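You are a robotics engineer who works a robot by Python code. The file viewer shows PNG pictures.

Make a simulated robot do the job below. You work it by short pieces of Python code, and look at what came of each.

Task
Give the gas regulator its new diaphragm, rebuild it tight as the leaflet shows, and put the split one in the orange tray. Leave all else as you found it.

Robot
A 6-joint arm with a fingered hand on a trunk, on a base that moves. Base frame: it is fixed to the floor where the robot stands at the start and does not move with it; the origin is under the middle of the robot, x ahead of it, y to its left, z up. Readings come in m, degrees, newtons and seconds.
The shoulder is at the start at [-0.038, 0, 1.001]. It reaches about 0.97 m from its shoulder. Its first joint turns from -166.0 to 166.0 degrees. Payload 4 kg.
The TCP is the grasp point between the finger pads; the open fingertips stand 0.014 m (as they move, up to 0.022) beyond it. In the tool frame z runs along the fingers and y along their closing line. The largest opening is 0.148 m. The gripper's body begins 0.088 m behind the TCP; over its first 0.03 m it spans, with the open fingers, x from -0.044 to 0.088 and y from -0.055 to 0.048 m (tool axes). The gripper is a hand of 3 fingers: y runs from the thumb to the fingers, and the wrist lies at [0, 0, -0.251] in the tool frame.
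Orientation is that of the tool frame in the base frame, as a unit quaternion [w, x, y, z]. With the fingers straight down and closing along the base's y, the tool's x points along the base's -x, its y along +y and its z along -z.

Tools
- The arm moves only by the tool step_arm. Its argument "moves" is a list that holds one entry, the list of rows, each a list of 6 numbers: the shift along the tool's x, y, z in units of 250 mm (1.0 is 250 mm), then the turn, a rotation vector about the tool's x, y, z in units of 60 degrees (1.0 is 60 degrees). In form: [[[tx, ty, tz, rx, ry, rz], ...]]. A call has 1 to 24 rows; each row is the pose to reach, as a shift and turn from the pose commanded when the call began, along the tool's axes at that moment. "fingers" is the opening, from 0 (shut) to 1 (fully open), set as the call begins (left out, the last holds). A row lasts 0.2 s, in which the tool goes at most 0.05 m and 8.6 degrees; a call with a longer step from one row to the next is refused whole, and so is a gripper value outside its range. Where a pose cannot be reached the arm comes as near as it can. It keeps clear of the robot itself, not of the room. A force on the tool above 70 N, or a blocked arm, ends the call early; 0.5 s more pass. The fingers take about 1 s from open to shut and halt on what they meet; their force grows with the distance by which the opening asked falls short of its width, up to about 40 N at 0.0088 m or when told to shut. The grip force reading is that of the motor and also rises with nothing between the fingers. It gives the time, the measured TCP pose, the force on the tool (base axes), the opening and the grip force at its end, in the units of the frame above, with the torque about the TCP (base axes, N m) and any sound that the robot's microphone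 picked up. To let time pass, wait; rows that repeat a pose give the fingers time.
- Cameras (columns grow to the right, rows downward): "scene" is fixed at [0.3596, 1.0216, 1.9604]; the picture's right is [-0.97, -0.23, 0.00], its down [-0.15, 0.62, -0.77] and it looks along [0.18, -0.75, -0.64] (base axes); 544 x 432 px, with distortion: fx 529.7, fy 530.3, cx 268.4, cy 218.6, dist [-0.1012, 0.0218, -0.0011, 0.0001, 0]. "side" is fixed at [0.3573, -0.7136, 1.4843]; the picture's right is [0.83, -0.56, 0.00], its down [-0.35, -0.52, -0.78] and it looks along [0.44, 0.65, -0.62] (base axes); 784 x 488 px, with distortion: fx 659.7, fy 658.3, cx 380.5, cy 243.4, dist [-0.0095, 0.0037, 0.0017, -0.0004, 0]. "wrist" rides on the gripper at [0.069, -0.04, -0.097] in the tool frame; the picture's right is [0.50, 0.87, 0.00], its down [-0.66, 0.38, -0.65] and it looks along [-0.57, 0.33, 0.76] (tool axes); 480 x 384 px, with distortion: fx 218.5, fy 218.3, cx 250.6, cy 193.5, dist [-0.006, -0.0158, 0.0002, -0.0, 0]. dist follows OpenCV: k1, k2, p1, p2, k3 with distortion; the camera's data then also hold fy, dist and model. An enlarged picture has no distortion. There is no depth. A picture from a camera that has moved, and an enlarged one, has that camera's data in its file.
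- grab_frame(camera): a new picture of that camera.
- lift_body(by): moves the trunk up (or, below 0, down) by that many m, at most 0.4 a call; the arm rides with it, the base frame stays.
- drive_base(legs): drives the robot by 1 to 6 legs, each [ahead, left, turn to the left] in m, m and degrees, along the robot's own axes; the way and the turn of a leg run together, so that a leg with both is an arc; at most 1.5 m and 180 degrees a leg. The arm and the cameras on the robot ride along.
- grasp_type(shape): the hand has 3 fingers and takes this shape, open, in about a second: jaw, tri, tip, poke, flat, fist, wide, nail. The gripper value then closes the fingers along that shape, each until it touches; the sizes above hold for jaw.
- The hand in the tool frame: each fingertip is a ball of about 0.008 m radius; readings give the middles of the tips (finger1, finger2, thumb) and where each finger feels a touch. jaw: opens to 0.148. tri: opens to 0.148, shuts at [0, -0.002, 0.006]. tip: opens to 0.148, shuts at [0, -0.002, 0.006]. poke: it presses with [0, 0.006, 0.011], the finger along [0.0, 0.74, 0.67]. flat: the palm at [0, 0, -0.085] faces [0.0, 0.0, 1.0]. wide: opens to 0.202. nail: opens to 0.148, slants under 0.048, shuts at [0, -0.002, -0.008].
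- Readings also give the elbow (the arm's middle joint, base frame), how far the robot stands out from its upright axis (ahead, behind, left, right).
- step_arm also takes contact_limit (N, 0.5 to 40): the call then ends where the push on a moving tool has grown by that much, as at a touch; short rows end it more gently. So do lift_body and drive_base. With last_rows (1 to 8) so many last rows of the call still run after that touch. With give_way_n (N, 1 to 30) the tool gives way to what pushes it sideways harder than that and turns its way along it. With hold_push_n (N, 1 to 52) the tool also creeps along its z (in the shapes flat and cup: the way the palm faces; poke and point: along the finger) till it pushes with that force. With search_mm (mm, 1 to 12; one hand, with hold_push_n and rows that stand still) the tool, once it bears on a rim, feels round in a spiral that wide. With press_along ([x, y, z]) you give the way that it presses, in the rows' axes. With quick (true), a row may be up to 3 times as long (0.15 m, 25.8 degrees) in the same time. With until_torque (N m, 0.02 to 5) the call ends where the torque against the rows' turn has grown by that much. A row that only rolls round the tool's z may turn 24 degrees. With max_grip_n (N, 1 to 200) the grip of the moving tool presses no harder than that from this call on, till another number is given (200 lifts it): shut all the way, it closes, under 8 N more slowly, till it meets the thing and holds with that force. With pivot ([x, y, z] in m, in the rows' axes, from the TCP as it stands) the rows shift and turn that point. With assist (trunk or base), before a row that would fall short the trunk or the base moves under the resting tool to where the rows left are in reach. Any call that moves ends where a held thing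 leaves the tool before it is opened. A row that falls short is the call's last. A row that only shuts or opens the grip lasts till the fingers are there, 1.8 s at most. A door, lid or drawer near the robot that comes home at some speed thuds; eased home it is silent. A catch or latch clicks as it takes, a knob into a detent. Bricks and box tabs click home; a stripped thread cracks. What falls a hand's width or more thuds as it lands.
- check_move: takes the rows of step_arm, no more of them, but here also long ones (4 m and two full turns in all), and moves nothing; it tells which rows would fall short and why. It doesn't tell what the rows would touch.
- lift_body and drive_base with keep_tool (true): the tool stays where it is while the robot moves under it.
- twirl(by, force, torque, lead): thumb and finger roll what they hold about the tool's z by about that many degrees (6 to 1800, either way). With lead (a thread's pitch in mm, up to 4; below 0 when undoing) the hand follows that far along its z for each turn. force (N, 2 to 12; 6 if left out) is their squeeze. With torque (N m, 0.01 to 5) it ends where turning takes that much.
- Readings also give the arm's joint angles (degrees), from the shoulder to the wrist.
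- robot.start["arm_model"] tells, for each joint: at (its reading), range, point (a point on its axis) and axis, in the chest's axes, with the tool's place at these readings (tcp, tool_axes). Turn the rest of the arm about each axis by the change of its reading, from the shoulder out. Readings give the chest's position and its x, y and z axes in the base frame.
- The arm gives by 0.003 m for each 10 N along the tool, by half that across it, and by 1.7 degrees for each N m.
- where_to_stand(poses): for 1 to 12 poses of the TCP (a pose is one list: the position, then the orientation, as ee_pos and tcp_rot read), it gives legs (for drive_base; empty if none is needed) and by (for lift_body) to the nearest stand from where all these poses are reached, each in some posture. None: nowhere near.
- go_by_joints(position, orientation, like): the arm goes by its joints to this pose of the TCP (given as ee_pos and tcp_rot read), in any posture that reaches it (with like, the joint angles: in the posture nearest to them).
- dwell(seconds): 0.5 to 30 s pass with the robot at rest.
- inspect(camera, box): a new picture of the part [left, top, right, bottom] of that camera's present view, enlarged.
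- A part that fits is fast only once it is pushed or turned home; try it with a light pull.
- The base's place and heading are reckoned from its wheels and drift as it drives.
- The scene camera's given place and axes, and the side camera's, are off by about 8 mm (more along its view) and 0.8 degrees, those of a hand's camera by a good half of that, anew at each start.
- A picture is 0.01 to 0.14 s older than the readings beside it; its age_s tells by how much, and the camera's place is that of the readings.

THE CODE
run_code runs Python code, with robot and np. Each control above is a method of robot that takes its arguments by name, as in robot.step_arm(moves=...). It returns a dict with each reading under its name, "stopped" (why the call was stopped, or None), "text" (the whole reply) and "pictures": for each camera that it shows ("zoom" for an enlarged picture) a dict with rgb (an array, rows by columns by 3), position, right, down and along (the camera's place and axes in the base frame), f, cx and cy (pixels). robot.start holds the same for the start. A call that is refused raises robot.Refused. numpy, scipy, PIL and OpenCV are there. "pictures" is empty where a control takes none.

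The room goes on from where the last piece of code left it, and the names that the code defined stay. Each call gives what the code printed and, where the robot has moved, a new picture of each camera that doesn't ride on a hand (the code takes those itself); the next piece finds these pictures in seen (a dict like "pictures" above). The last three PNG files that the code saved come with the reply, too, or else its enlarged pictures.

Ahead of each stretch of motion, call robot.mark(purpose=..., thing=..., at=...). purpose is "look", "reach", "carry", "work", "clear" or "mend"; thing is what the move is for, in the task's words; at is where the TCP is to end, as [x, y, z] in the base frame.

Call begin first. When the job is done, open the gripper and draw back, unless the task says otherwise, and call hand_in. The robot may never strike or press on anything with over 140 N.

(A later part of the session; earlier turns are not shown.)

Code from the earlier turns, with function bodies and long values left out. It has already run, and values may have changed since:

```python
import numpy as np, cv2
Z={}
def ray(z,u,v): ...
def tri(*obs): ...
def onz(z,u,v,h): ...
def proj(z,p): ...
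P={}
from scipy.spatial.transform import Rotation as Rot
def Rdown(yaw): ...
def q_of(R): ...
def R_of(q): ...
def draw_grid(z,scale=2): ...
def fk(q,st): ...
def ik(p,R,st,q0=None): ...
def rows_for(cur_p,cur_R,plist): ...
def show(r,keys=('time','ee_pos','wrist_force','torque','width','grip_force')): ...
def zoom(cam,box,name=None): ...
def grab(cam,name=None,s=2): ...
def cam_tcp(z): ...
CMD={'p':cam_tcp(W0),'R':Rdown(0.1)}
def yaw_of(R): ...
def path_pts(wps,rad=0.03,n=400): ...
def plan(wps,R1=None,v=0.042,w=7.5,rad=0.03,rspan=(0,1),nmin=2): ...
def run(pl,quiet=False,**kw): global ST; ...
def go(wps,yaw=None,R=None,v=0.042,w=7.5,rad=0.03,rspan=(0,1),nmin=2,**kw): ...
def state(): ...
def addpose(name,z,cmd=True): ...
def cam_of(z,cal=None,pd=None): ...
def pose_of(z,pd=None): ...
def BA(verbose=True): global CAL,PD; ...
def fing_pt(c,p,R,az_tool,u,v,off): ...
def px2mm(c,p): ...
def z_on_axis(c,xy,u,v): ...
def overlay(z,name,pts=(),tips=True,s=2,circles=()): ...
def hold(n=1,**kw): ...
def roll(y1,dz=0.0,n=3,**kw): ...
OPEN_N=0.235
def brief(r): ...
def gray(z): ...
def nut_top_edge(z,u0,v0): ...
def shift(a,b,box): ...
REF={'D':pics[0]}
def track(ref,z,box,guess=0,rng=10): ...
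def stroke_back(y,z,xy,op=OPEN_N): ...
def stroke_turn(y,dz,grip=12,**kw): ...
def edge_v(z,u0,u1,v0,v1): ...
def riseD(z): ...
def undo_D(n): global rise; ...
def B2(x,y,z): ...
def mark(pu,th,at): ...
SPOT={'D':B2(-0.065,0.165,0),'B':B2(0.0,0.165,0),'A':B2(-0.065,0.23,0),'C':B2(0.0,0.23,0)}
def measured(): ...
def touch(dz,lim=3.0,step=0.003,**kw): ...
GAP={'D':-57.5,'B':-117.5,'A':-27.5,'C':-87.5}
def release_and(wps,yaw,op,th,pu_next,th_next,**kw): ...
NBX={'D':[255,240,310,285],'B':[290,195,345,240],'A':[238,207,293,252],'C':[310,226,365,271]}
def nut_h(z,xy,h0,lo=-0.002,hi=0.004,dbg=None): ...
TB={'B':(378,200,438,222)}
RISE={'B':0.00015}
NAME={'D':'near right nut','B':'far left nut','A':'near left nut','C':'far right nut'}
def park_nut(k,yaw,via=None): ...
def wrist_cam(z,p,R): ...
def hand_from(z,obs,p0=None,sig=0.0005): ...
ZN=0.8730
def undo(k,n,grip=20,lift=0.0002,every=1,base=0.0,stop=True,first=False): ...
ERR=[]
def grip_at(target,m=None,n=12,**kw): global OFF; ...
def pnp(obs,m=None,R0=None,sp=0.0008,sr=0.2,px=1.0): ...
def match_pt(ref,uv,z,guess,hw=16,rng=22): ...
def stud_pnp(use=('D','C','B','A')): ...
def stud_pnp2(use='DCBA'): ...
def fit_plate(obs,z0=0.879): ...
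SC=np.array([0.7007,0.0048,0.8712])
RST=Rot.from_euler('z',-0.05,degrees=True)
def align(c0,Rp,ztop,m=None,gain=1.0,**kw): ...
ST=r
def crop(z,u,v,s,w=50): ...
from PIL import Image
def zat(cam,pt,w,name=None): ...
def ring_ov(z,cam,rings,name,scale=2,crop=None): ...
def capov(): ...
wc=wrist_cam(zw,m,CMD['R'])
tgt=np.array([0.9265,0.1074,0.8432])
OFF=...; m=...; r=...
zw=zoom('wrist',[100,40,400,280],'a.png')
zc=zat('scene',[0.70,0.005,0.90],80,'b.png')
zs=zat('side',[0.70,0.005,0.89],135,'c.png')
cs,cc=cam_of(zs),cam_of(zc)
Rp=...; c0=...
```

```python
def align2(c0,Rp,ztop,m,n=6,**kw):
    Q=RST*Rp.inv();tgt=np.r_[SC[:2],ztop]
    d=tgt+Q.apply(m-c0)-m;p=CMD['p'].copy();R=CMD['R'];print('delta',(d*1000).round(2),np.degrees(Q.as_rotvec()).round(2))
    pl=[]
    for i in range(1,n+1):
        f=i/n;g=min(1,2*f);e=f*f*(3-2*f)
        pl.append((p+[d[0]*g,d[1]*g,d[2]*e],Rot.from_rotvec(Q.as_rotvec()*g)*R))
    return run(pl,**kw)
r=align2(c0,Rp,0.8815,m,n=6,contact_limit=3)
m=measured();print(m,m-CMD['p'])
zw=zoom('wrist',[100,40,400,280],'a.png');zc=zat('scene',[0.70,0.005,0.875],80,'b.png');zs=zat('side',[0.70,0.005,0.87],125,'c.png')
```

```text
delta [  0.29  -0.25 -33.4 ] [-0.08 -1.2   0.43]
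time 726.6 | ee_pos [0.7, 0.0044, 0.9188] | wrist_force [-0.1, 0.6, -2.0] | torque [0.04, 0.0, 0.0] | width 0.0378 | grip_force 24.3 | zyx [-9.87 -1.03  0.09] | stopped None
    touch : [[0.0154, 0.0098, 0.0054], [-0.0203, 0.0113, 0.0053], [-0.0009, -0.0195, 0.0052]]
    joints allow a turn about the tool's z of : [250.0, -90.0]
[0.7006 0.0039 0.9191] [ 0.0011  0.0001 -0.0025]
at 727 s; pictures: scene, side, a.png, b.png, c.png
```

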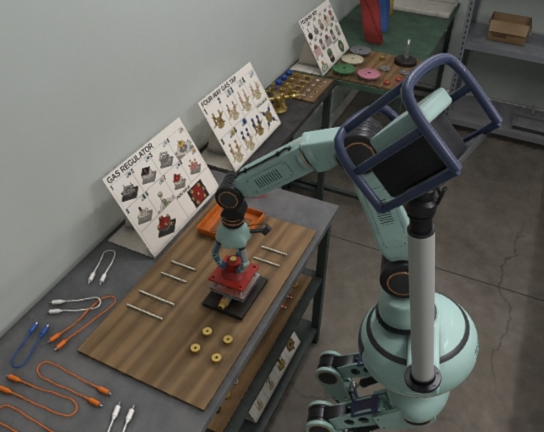

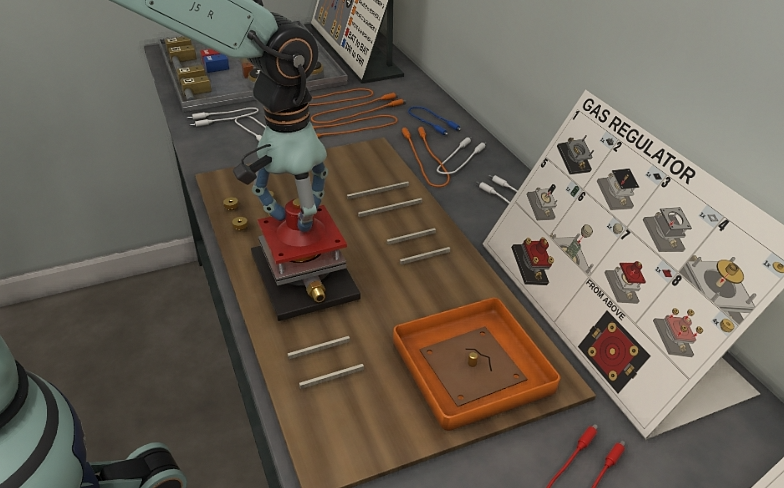

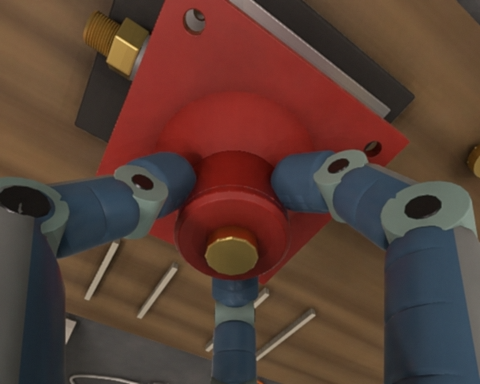

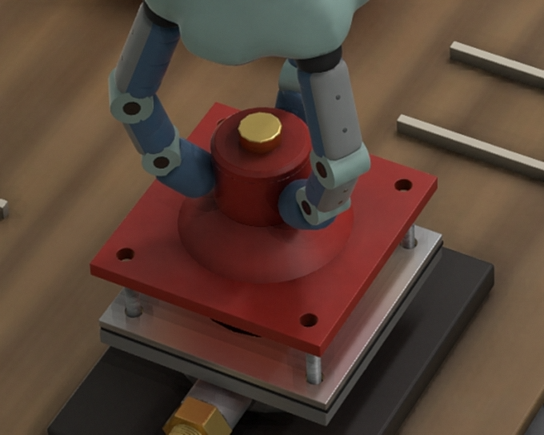

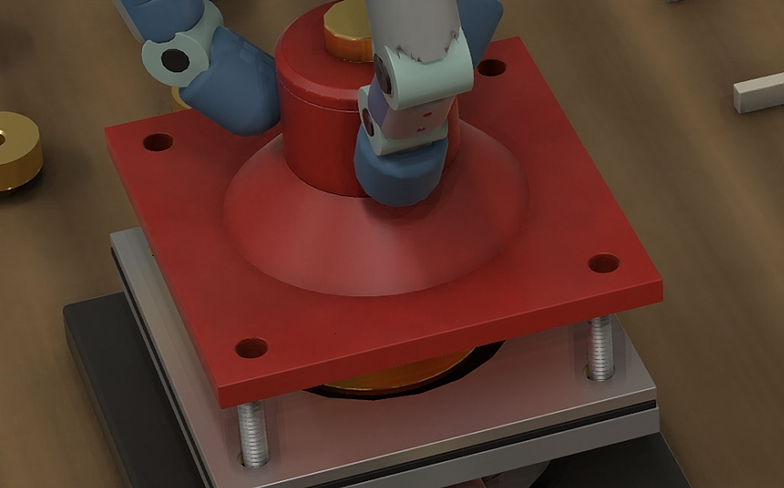

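```python
cs,cc=cam_of(zs),cam_of(zc)
c0,Rp=fit_plate([(cs,'A',(158,142),1),(cs,'B',(491.5,67.5),1),(cs,'C',(603.5,263),1),(cs,'D',(251.5,347.5),1),(cc,'A',(309,320),1),(cc,'B',(125,254),1),(cc,'D',(403,185),1)],0.882)
print(m-c0)
```

```text
centre [0.7022 0.0041 0.8827] err mm [ 1.49 -0.69] rotvec deg [-0.13  0.17  0.06] res 0.9
   A [ 1.2 -0.7 11.5]
   B [ 1.3 -0.4 11. ]
   C [ 1.3 -0.9 11.4]
   D [ 1.3 -0.7 11.6]
[-0.0016 -0.0002  0.0364]
at 727 s; pictures: none, as the robot has not moved
```

```python
p=CMD['p']+[-0.0014,0.0007,-0.003]
r=run([(CMD['p']+[-0.001,0.0005,-0.001],CMD['R']),(p,CMD['R'])],contact_limit=3)
m2=measured();print(m2,m2-m)
zc=zat('scene',[0.70,0.005,0.875],80,'b.png');zs=zat('side',[0.70,0.005,0.87],125,'c.png')
```

```text
time 727.5 | ee_pos [0.6991, 0.004, 0.9154] | wrist_force [-0.1, 0.5, -2.3] | torque [-0.02, 0.02, -0.04] | width 0.0375 | grip_force 23.6 | zyx [-9.87 -1.03  0.09] | stopped None
    touch : [[0.0163, 0.01, 0.0049], [-0.0199, 0.0116, 0.0054], [-0.0008, -0.0201, 0.0059]]
    joints allow a turn about the tool's z of : [250.0, -90.0]
[0.6992 0.004  0.9153] [-0.0014  0.0002 -0.0038]
at 728 s; pictures: scene, side, b.png, c.png
```

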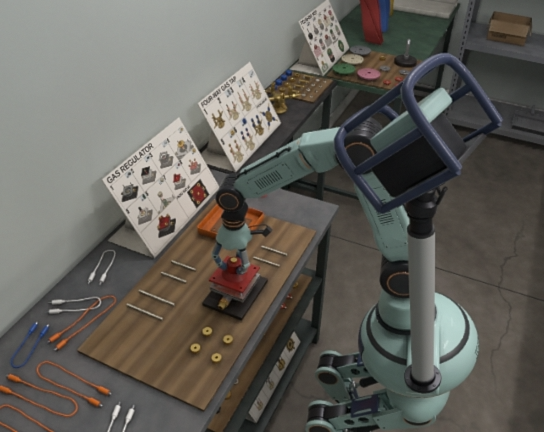

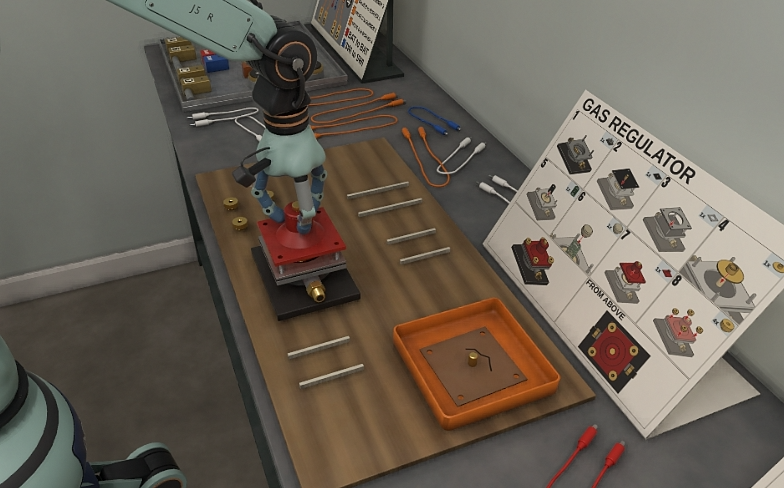

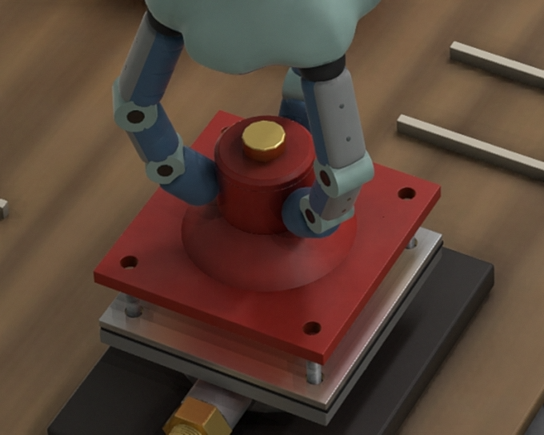

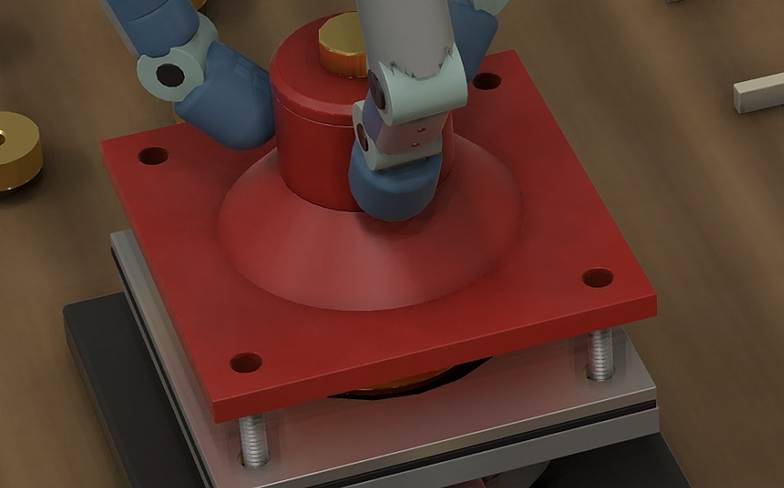

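```python
cs,cc=cam_of(zs),cam_of(zc)
c0,Rp=fit_plate([(cs,'A',(153,156),1),(cs,'B',(486.5,81),1),(cs,'C',(597.5,277.5),1),(cs,'D',(246,362),1),(cc,'A',(312,328),1),(cc,'B',(129,262),1),(cc,'D',(406.5,193),1)],0.879)
e=SC[:2]-c0[:2]
if np.linalg.norm(e)<0.0012:
    p=CMD['p']+[e[0]*0.8,e[1]*0.8,0];dz=c0[2]-0.8556+0.0025
    zz=[0.0005,0.002,0.004,0.006]+list(np.linspace(0.009,dz,6))
    r=run([(p+[0,0,-z],CMD['R']) for z in zz],contact_limit=4)
    m=measured();print(m,m-CMD['p'])
    if r['stopped']: CMD['p']=np.r_[CMD['p'][:2],m[2]+0.0035]
    zc=zat('scene',[0.70,0.005,0.875],80,'b.png');zs=zat('side',[0.70,0.005,0.87],125,'c.png')
```

```text
centre [0.7007 0.0046 0.8787] err mm [-0.04 -0.24] rotvec deg [-0.1   0.14  0.  ] res 0.8
   A [-0.2 -0.3  7.5]
   B [-0.2 -0.   7.1]
   C [-0.3 -0.5  7.4]
   D [-0.2 -0.2  7.6]
time 730.2 | ee_pos [0.6989, 0.006, 0.8915] | wrist_force [0.5, 0.4, -1.8] | torque [-0.04, -0.01, -0.04] | width 0.0375 | grip_force 23.9 | zyx [-9.87 -1.03  0.09] | stopped stopped in row 10: the force on the tool changed by as much as was asked; the commanded pose now lies on the row's line, as far along as the tool got
    touch : [[0.0161, 0.011, 0.0046], [-0.02, 0.0106, 0.0054], [-0.0011, -0.0207, 0.0057]]
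    joints allow a turn about the tool's z of : [250.0, -90.0]
    stopped in row 10 : the force on the tool changed by as much as was asked; the commanded pose now lies on the row's line, as far along as the tool got
[0.6985 0.005  0.8922] [ 0.0004  0.0003 -0.0008]
at 730 s; pictures: scene, side, b.png, c.png
```

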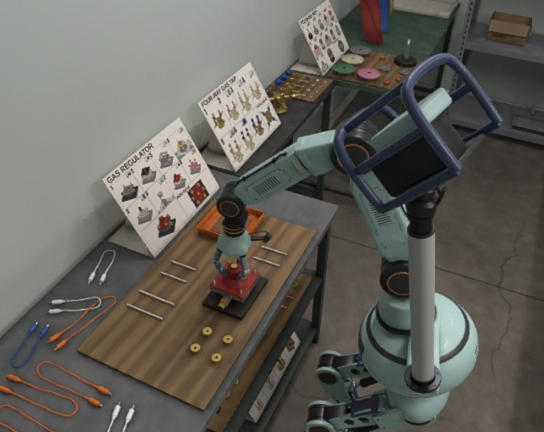

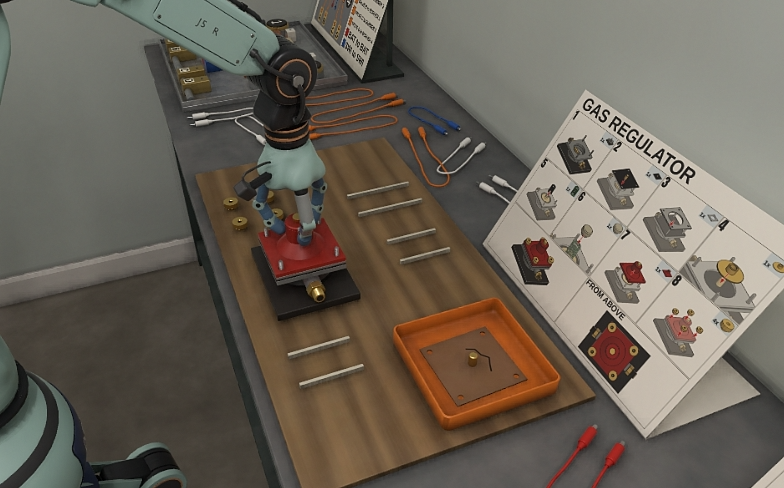

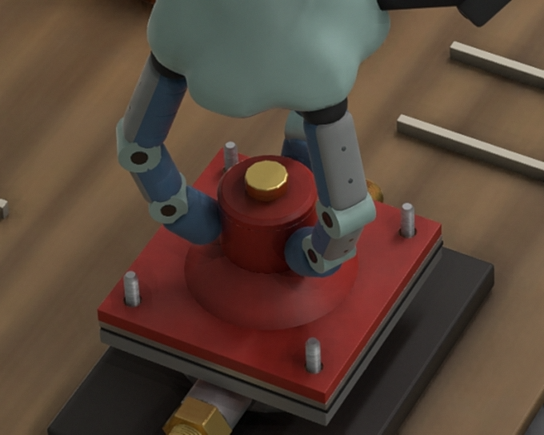

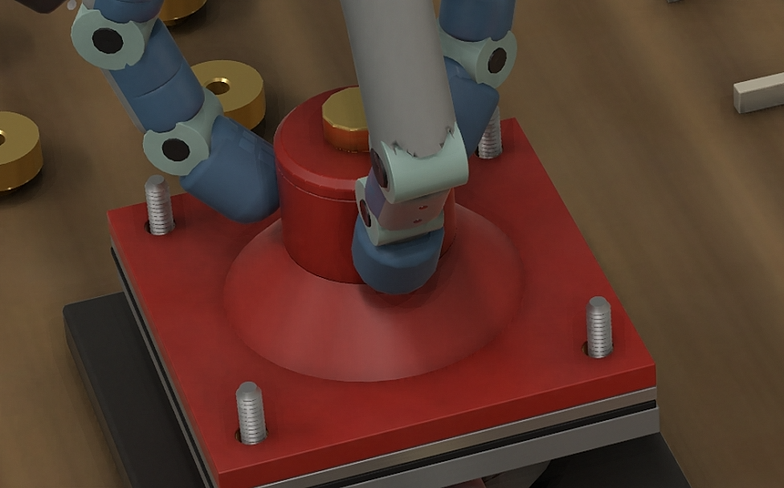

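```python
print(SPOT,GAP,NBX,TB,OPEN_N,ZN,NAME)
zc=zat('scene',[0.71,0.205,0.80],60,'a.png');zs=zat('side',[0.71,0.205,0.80],100,'b.png')
for k in 'ABCD': print(k,proj(cam_of(zc),np.r_[SPOT[k][:2],0.8065]))
```

```text
{'D': array([0.6718, 0.1797, 0.    ]), 'B': array([0.7354, 0.1662, 0.    ]), 'A': array([0.6854, 0.2433, 0.    ]), 'C': array([0.7489, 0.2297, 0.    ]), 'cap': array([0.8116, 0.1499, 0.    ]), 'spring': array([0.8415, 0.256 , 0.    ]), 'plate': array([0.7461, 0.3122, 0.    ])} {'D': -57.5, 'B': -117.5, 'A': -27.5, 'C': 32.5} {'D': [255, 240, 310, 285], 'B': [290, 195, 345, 240], 'A': [238, 207, 293, 252], 'C': [310, 226, 365, 271]} {'B': (378, 200, 438, 222), 'A': (360, 196, 398, 220), 'C': (352, 198, 412, 219)} 0.235 0.873 {'D': 'near right nut', 'B': 'far left nut', 'A': 'near left nut', 'C': 'far right nut'}
A [307.5104 343.4138]
B [229.1926 105.9011]
C [117.3359 264.0872]
D [414.9888 180.2914]
at 730 s; pictures: a.png, b.png
```

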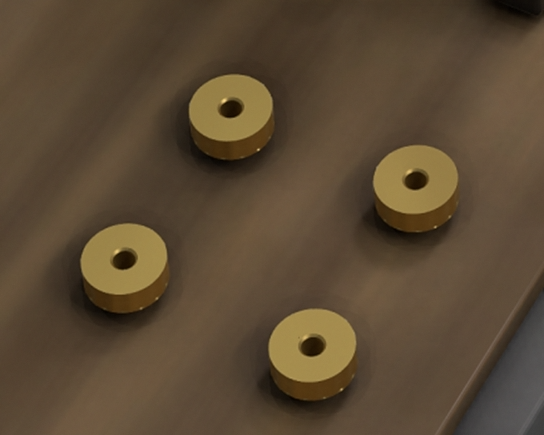

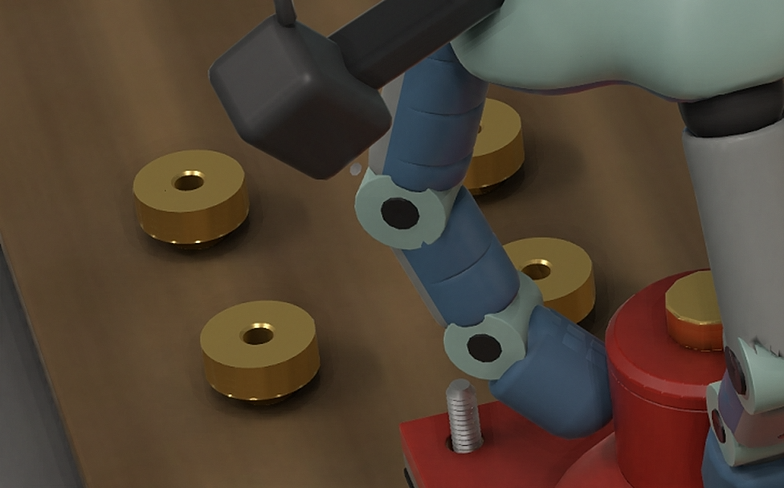

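```python
cc,cs=cam_of(zc),cam_of(zs)
print(tri((cc,312.5,345),(cs,189,180)),tri((cc,415.5,179),(cs,258,333)),tri((cc,231,107),(cs,537,269)))
NUT={k:onz(cc,*uv,0.8068) for k,uv in dict(A=(312.5,345),B=(231,107),C=(124.5,258.5),D=(415.5,179)).items()};print(NUT)
OFF=np.array([0.0,0.0005,-0.0035])
p=CMD['p'].copy();k='A'
tgt=np.r_[NUT[k][:2],0.826]-OFF
mark('clear','red cover',p+[0,0,0.045])
r=run([(p+[0,0,0.0002],CMD['R']),(p+[0,0,0.0005],CMD['R']),(p+[0,0,0.002],CMD['R'])],fingers=0.38,quiet=True)
mark('reach',NAME[k]+' (thumb nut)',np.r_[NUT[k][:2],0.808])
pl=plan([[p[0],p[1],0.955],[tgt[0],tgt[1]-0.06,0.945],[tgt[0],tgt[1],0.89],tgt],Rdown(GAP[k]+27.5),0.042,7.5,0.025,(0.2,0.85),2)
run(pl[:4],quiet=True)
r=run(pl[4:],fingers=0.25)
m=measured();print(m,m-CMD['p'])
zw=zoom('wrist',[175,105,325,245],'a.png');zc=zat('scene',[0.70,0.005,0.865],70,'b.png');zs=zat('side',[0.70,0.005,0.865],125,'c.png');Z['cov_c']=zc;Z['cov_s']=zs
```

```text
(array([0.6834, 0.2434, 0.8063]), [0.4, 0.4]) (array([0.6715, 0.1792, 0.8064]), [0.4, 0.4]) (array([0.7345, 0.1664, 0.8065]), [0.2, 0.2])
{'A': array([0.6837, 0.2436, 0.8068]), 'B': array([0.7347, 0.1666, 0.8068]), 'C': array([0.7475, 0.2275, 0.8068]), 'D': array([0.6718, 0.1794, 0.8068])}
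time 735.3 | ee_pos [0.6852, 0.2436, 0.8246] | wrist_force [-0.4, 0.4, -0.6] | torque [-0.01, 0.01, -0.04] | width 0.0369 | grip_force 0.0 | zyx [0.   0.   0.23] | stopped None
    joints allow a turn about the tool's z of : [220.0, -110.0]
[0.6851 0.2433 0.8254] [ 0.0014  0.0002 -0.0041]
at 735 s; pictures: scene, side, a.png, b.png, c.png
```

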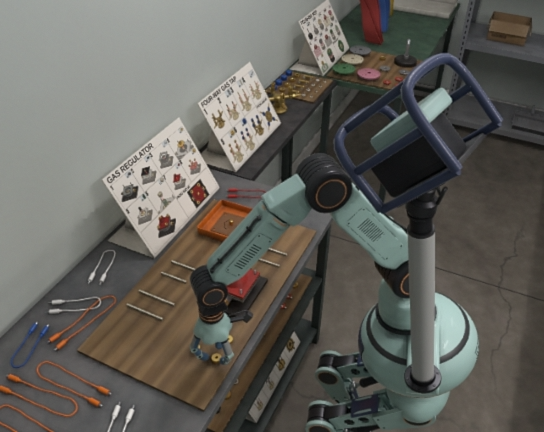

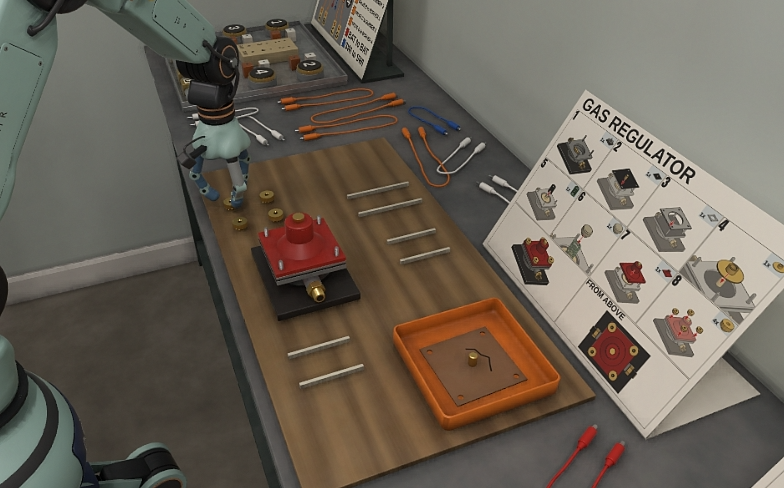

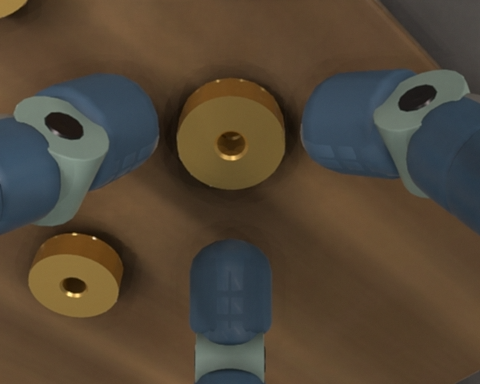

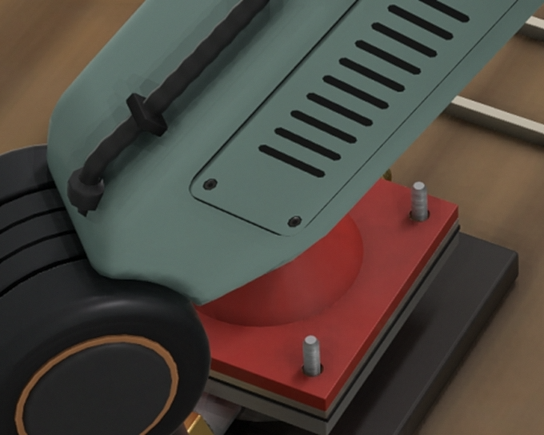

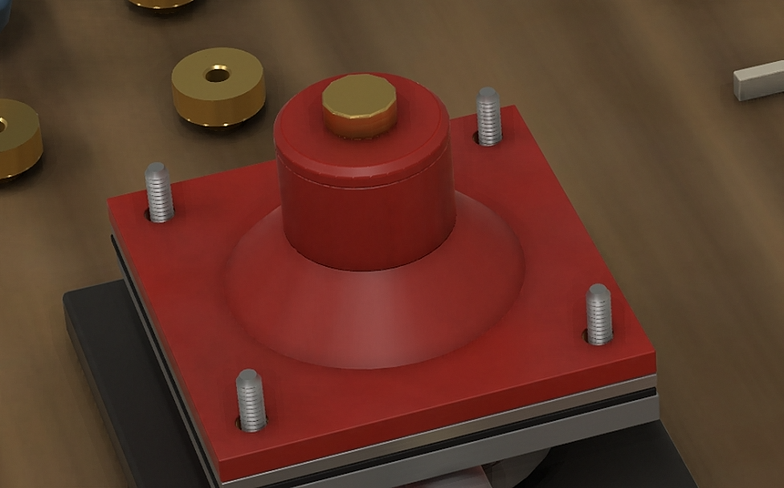

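```python
cs=cam_of(zs)
_=fit_plate([(cs,'cA',(108,199),1),(cs,'cB',(515,106),1),(cs,'cC',(655.5,351),1),(cs,'cD',(218.5,459),1)],0.856)
for kk in 'ABCD': print(kk,proj(cs,P[kk]))
wc=wrist_cam(zw,m,CMD['R']);q=onz(wc,231,145,0.8066);print(q)
def pick_nut(k,q):
    global OFF,m
    OFF=m-CMD['p']
    tgt=np.r_[(q[:2]+NUT[k][:2])/2,0.8082]
    mark('reach',NAME[k]+' (thumb nut)',tgt)
    r=go([tgt-OFF],v=0.010,quiet=True)
    m=measured();print(m,m-CMD['p'],r['wrist_force'])
    OFF=m-CMD['p'];p=tgt-OFF
    r=run([(p,CMD['R'])]*3,fingers=0.0,max_grip_n=10)
    m=measured();print(m)
pick_nut(k,q)
zw=zoom('wrist',[175,105,325,245],'a.png');zs=zat('side',NUT[k],60,'c.png')
```

```text
centre [0.702  0.0089 0.8534] err mm [1.29 4.12] rotvec deg [-0.34  0.25  0.03] res 0.4
   A [  1.1   4.1 -18. ]
   B [  1.1   4.4 -18.4]
   C [  1.    3.9 -17.7]
   D [  1.1   4.1 -17.5]
A [157.2207 166.3267]
B [489.0786  90.6496]
C [598.9797 287.5447]
D [249.3683 373.902 ]
[0.6838 0.2428 0.8066]
[0.6825 0.2438 0.8094] [ 0.0001  0.0008 -0.0029] [0.5, 0.8, 0.2]
time 737.2 | ee_pos [0.6852, 0.2432, 0.8089] | wrist_force [-0.2, 0.7, 0.4] | torque [0.0, 0.02, -0.01] | width 0.022 | grip_force 9.7 | zyx [0.   0.   0.23] | stopped None
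    mean force : [0.06, 0.31, 0.53]
    touch : [[0.0103, 0.0075, 0.0062], [-0.011, 0.0079, 0.0059], [0.0004, -0.0119, 0.0067]]
    joints allow a turn about the tool's z of : [220.0, -110.0]
[0.6847 0.2434 0.809 ]
at 737 s; pictures: scene, side, a.png, c.png
```

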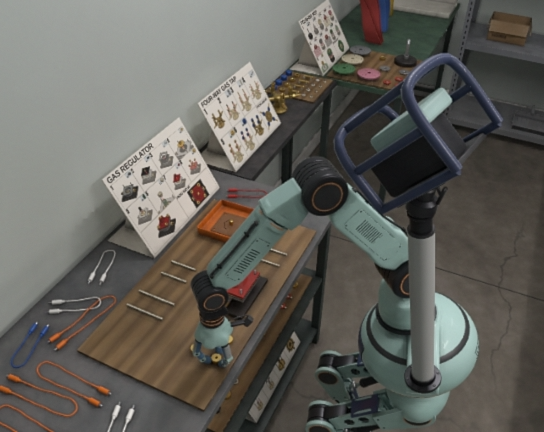

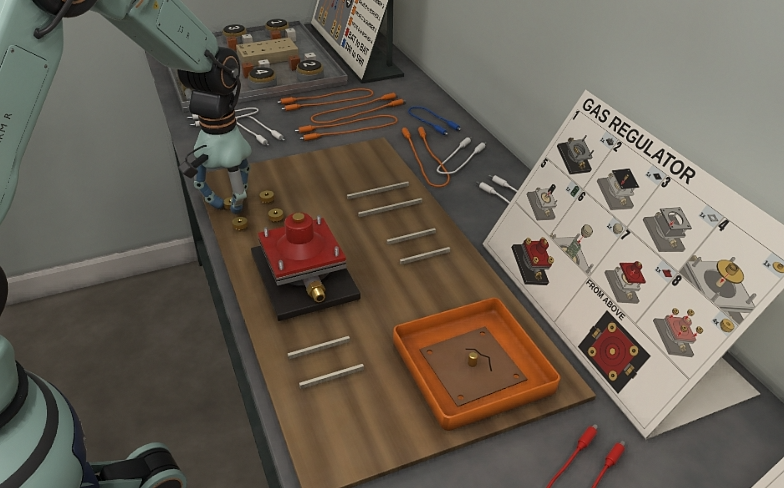

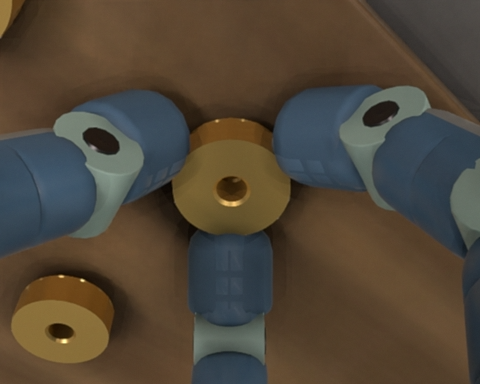

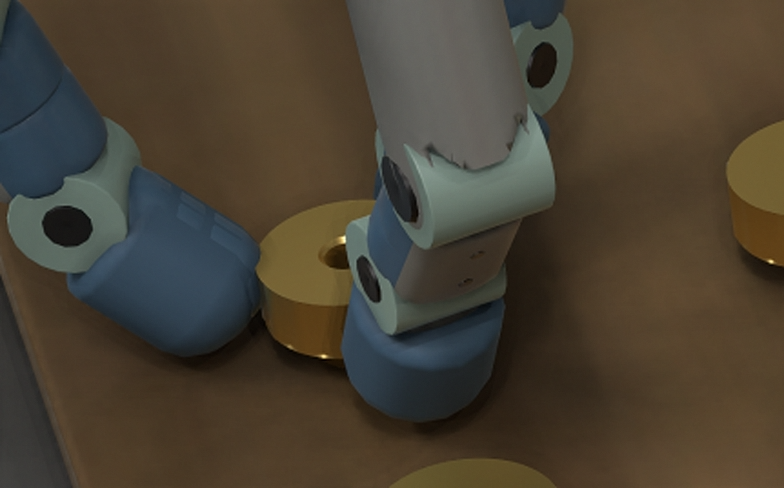

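```python
def carry_nut(k,via=None,zt=0.925,off=(0.0005,0.0005,-0.0035),yaw=None):
    global OFF,m,zw,zs,zc
    OFF=np.array(off);p=CMD['p'].copy();t=np.r_[P[k][:2],0.8935]-OFF
    mark('carry',NAME[k]+' (thumb nut)',np.r_[P[k][:2],0.878])
    r=go([np.r_[p[:2],zt]]+(via or [])+[np.r_[t[:2],zt],t],yaw=GAP[k]+27.5 if yaw is None else yaw,v=0.032,rad=0.02,rspan=(0.15,0.7))
    look_nut(k)
def look_nut(k):
    global m,zw,zs,zc
    m=measured();print(m,m-CMD['p'])
    zw=zoom('wrist',[190,120,310,216],'a.png');zc=zat('scene',P[k]+[0,0,0.008],36,'b.png');zs=zat('side',P[k]+[0,0,0.008],60,'c.png')
carry_nut(k)
```

```text
time 740.3 | ee_pos [0.6682, 0.0557, 0.896] | wrist_force [0.6, -0.1, 0.1] | torque [-0.02, 0.0, -0.01] | width 0.0221 | grip_force 6.1 | zyx [0.   0.   0.23] | stopped None
    touch : [[0.011, 0.0055, 0.0069], [-0.0123, 0.0063, 0.0052], [0.0004, -0.0116, 0.0058]]
    joints allow a turn about the tool's z of : [250.0, -90.0]
[0.668  0.0552 0.8966] [ 0.0007 -0.0002 -0.0004]
at 740 s; pictures: scene, side, a.png, b.png, c.png
```

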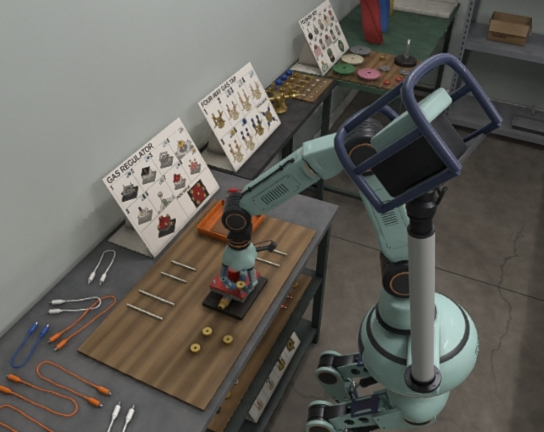

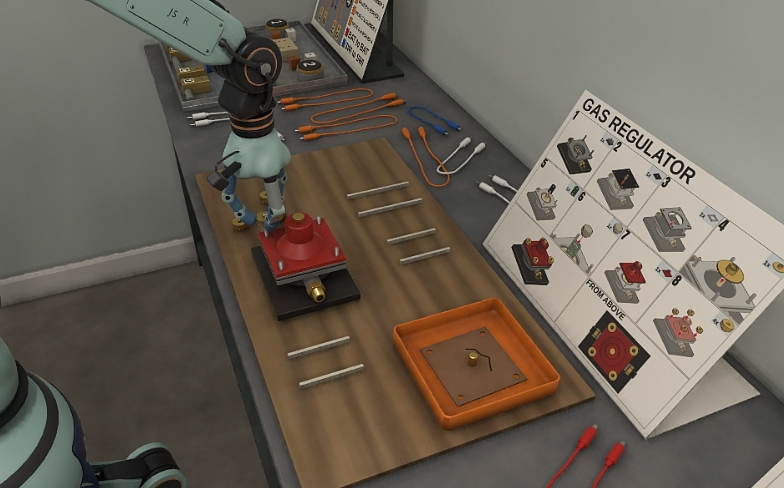

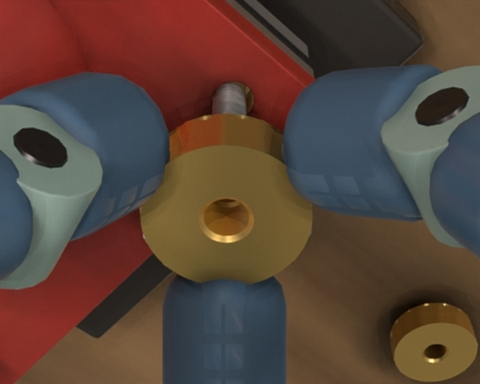

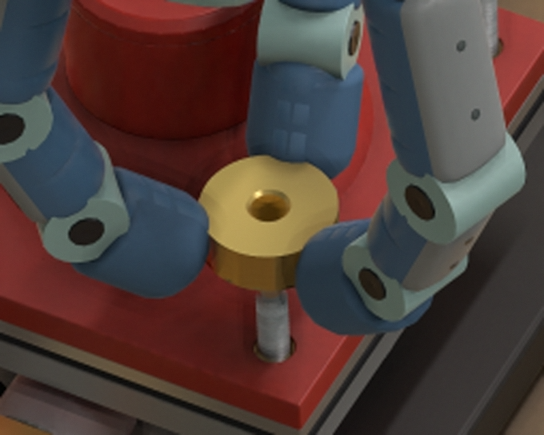

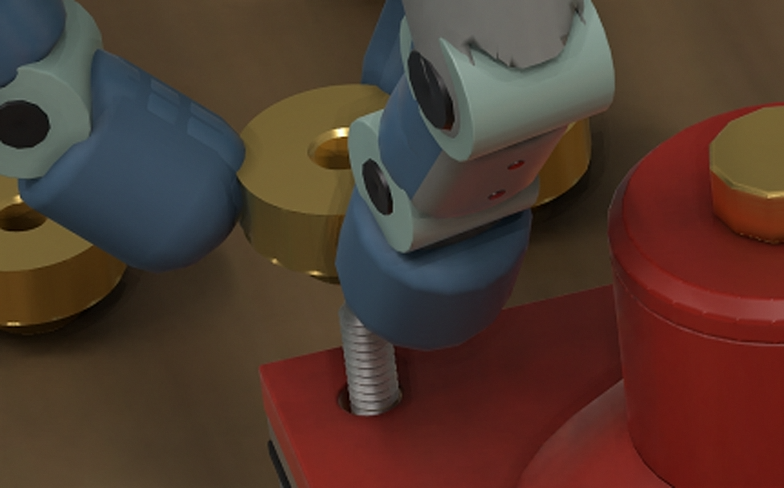

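```python
def nutov(k,X):
    rg=[(X,0.013,(255,0,0)),(X,0.0043,(255,0,0)),(X-[0,0,0.009],0.013,(255,0,255)),(P[k]-[0,0,0.0156],0.003,(0,0,255)),(P[k]-[0,0,0.002],0.003,(0,255,255))]
    ring_ov(zs,cam_of(zs),rg,'a.png',2,(200,40,560,440));ring_ov(zc,cam_of(zc),rg,'b.png',3,(160,120,380,380))
X,e=tri((cam_of(zs),342.5,148.5),(cam_of(zc),268.5,205));print(X,e,(X-P[k])*1000,(m-X)*1000)
print(onz(wrist_cam(zw,m,CMD['R']),226.5,220,X[2]))
nutov(k,X)
```

```text
[0.6676 0.0555 0.8936] [0.2, 0.2] [-0.233  -0.3366 22.3655] [ 0.4422 -0.3257  3.0059]
[0.6686 0.0559 0.8936]
at 740 s; pictures: a.png, b.png
```

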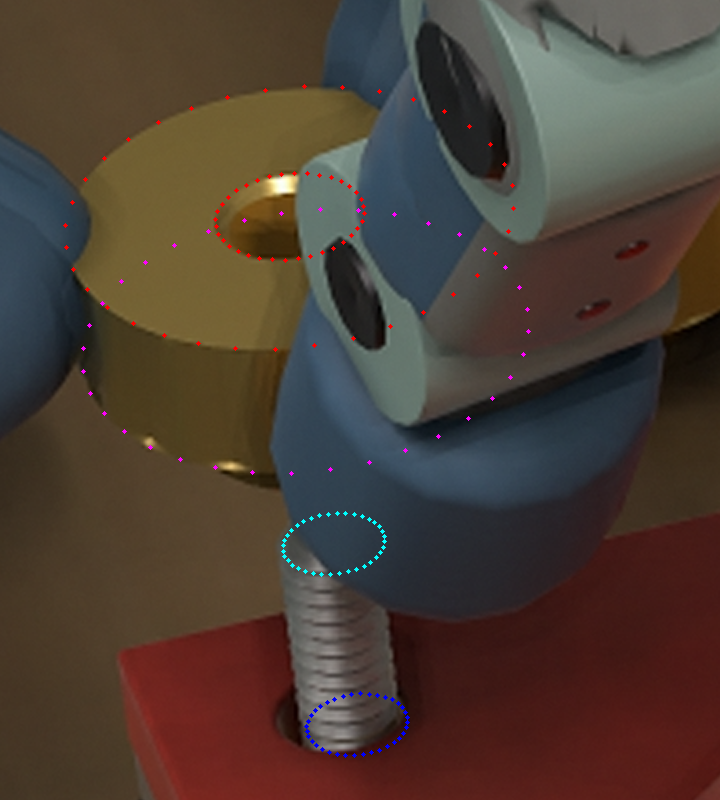

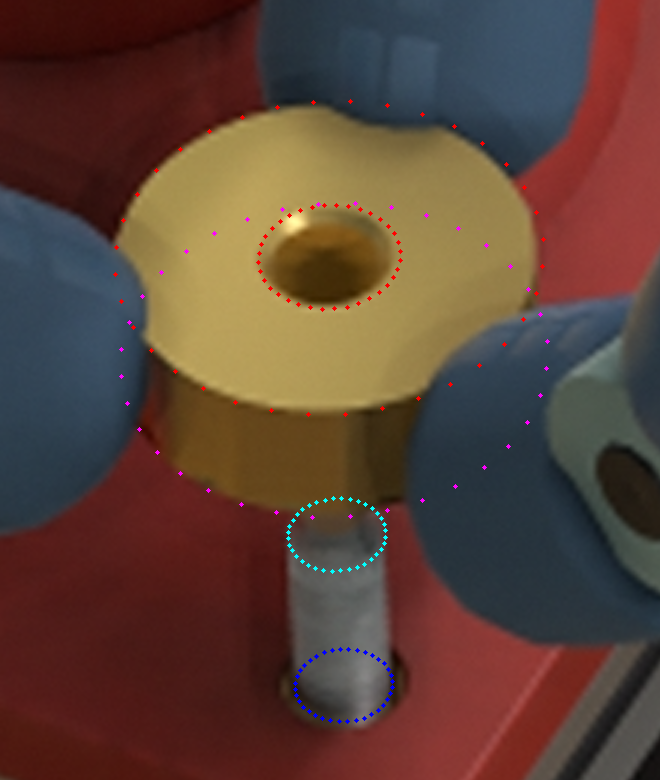

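```python
def lower_nut(k,X,gain=1.0,lim=2.5):
    global m,zw,zs,zc
    e=(P[k]-X)[:2]*gain;p=CMD['p']+[e[0],e[1],0];dz=X[2]-0.8765+0.002;off=m[2]-CMD['p'][2]
    n=int(np.ceil(dz/0.0025))
    r=run([(p+[0,0,-dz*(i+1)/n],CMD['R']) for i in range(n)],contact_limit=lim,max_grip_n=12)
    m0=m;look_nut(k);print('lowered',(m0-m)*1000,'nut top',X[2]-(m0-m)[2])
    if r['stopped']: CMD['p']=np.r_[CMD['p'][:2],m[2]-off]
    return r
r=lower_nut(k,X)
```

```text
time 742.5 | ee_pos [0.6678, 0.0564, 0.8777] | wrist_force [1.7, -2.8, 0.5] | torque [-0.03, 0.02, -0.05] | width 0.0222 | grip_force 11.3 | zyx [0.   0.   0.23] | stopped stopped in row 8: the force on the tool changed by as much as was asked; the commanded pose now lies on the row's line, as far along as the tool got
    touch : [[0.0111, 0.0063, 0.0047], [-0.0119, 0.0059, 0.0051], [-0.0001, -0.0126, 0.0061]]
    joints allow a turn about the tool's z of : [250.0, -90.0]
    stopped in row 8 : the force on the tool changed by as much as was asked; the commanded pose now lies on the row's line, as far along as the tool got
[0.6679 0.0557 0.878 ] [ 0.0004 -0.      0.0001]
lowered [ 0.0991 -0.4789 18.5279] nut top 0.8750375054883978
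at 743 s; pictures: scene, side, a.png, b.png, c.png
```

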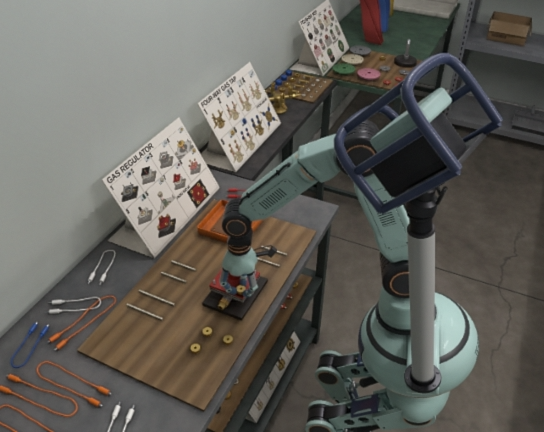

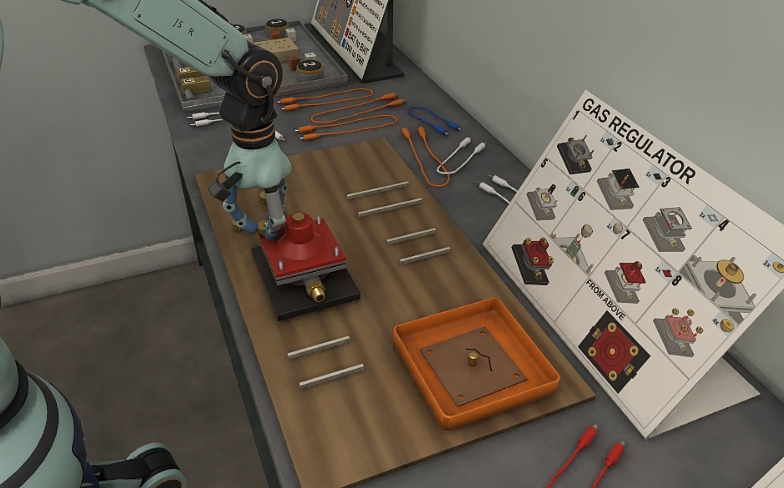

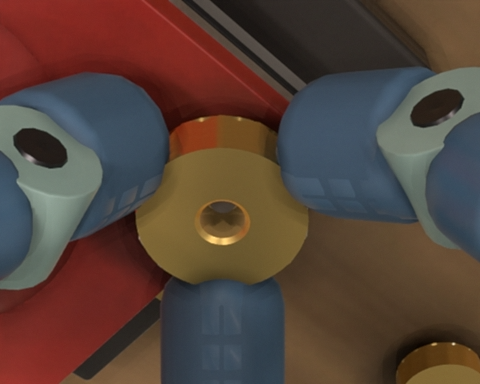

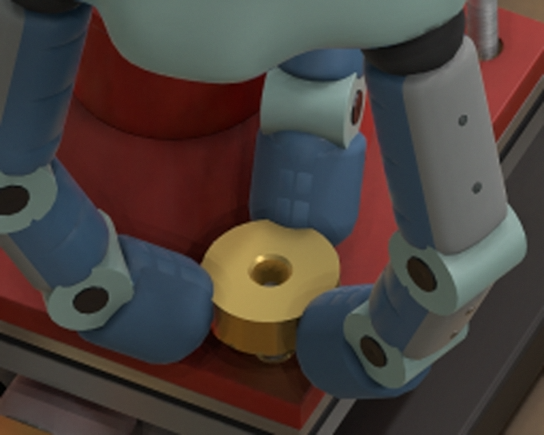

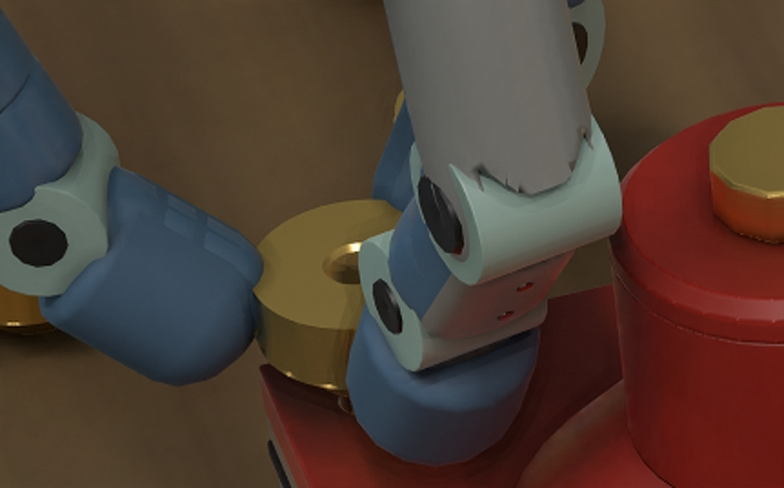

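```python
X,e=tri((cam_of(zs),358,263),(cam_of(zc),270,270));print(X,e,(X-P[k])*1000,(m-X)*1000)
def rise(k,guess,base=0.0,rng=18,name=None):
    z=zoom('side',NBX[k],name);c=cam_of(z);sc=(proj(c,P[k]+[0,0,0.001])-proj(c,P[k]))[1]
    g,dx,s=track(REF[k],z,TB[k],(guess-base)*1000*sc,rng=rng)
    return base+g/sc/1000,dx,s
print(rise('A',0.004,name='a.png'))
Image.fromarray(REF['A']['rgb']).save('b.png')
print(CMD['p'],m,ST['wrist_force'])
```

```text
[0.6678 0.0558 0.8765] [0.2, 0.2] [-0.0382 -0.0546  5.35  ] [ 0.1484 -0.1288  1.4935]
(np.float64(0.004824516630728437), -5.0, 0.95)
[0.6676 0.0557 0.8785] [0.6679 0.0557 0.878 ] [1.7, -2.8, 0.5]
at 743 s; pictures: a.png, b.png
```

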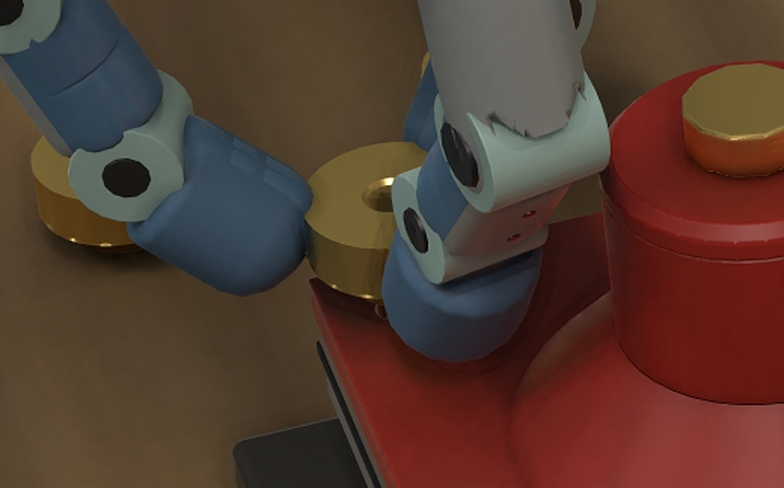

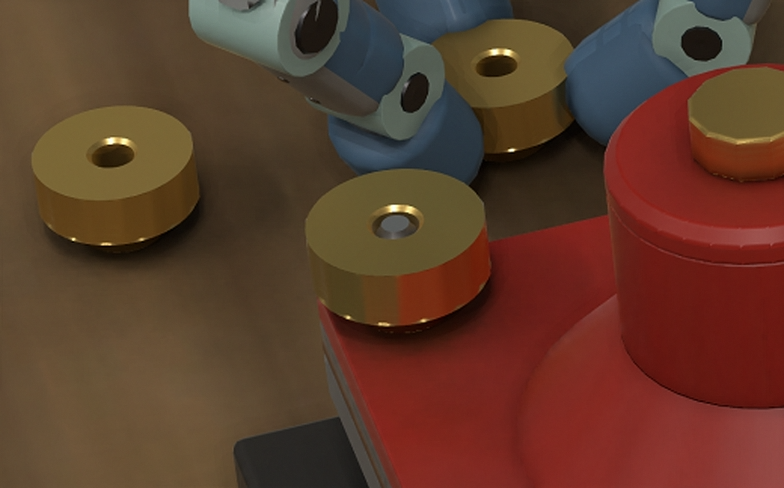

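```python
def doup(k,n,grip=14,feed=-0.0003,every=1,base=0.0,first=False,dxy=(0,0),vis=+1,ut=None,floor=None):
    for i in range(n):
        kw={} if ut is None else dict(until_torque=ut)
        if first and i==0:
            p0=CMD['p'].copy();y=GAP[k]+27.5
            r=r2=run([(p0+np.r_[dxy,0]*min(1,2*g)+[0,0,-0.0005*g],Rdown(y-55*f)) for f,g in((0.1,0.2),(0.36,0.5),(0.74,0.8),(1,1))],fingers=0.0,max_grip_n=grip,quiet=True)
            meas=False
        else:
            r=stroke_back(GAP[k]+27.5,ZN+RISE[k]-OFF[2],P[k][:2]-OFF[:2])
            ERR.append(np.array(r['ee_pos'])-CMD['p']);ERR.append(fk(r['joint angles'],r)[0]+[0,-0.0005,0.0003]-CMD['p'])
            meas=((i+1)%every==0 or i==n-1)
            if meas and vis>0: rs=rise(k,RISE[k],base,name='a.png');pred=RISE[k];RISE[k]=rs[0] if rs[2]>0.6 else pred
            r2=stroke_turn(GAP[k]-27.5,feed,grip=grip,**kw)
        RISE[k]-=0.000135
        if meas and vis<0: rs=rise(k,RISE[k],base,name='a.png');pred=RISE[k];RISE[k]=rs[0] if rs[2]>0.6 else pred
        if len(ERR)>=8:
            OFF[:]=0.5*OFF+0.5*np.mean(ERR,axis=0);ERR.clear()
        if meas: print('rise %.2f (pred %.2f)'%(rs[0]*1000,pred*1000),rs[1:],(OFF*1000).round(1),'|',brief(r2))
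        elif every==1: print(brief(r2))
        if r['stopped'] or r2['stopped']: print('STOPPED',r['stopped'],r2['stopped']);return True
        if meas and rs[2]<0.6: print('no match');return True
        if floor is not None and RISE[k]<floor: return False
k='A';RISE[k]=0.00485;ERR.clear();OFF=np.array([0.0002,0.0003,-0.0005])
mark('work',NAME[k]+' (thumb nut): screw it down',np.r_[P[k][:2],ZN])
doup(k,5,first=True,dxy=(0.0002,-0.0004))
zc=zat('scene',P[k]+[0,0,0.008],36,'b.png')
```

```text
t 743.8 z 0.8774 F [2.4, 0.8, 2.1] Tz -0.01 w 0.0223 g 13.9  
rise 4.64 (pred 4.72) (-4.0, 0.97) [ 0.2  0.3 -0.5] | t 747.0 z 0.8762 F [-0.3, -1.4, -0.4] Tz 0.01 w 0.0240 g 9.7  
rise 4.49 (pred 4.50) (-4.0, 0.97) [ 0.2  0.3 -0.5] | t 750.3 z 0.8754 F [-2.8, -0.6, 0.4] Tz 0.03 w 0.0194 g 12.9  
rise 4.33 (pred 4.35) (-4.0, 0.97) [ 0.2  0.3 -0.5] | t 753.0 z 0.8741 F [-0.3, -2.1, 0.4] Tz 0.01 w 0.0230 g 9.7  
rise 4.26 (pred 4.19) (-3.0, 0.96) [ 0.1  0.6 -0.7] | t 755.7 z 0.8763 F [0.6, 0.2, 0.0] Tz 0.01 w 0.0210 g 13.8
at 756 s; pictures: scene, side, a.png, b.png
```

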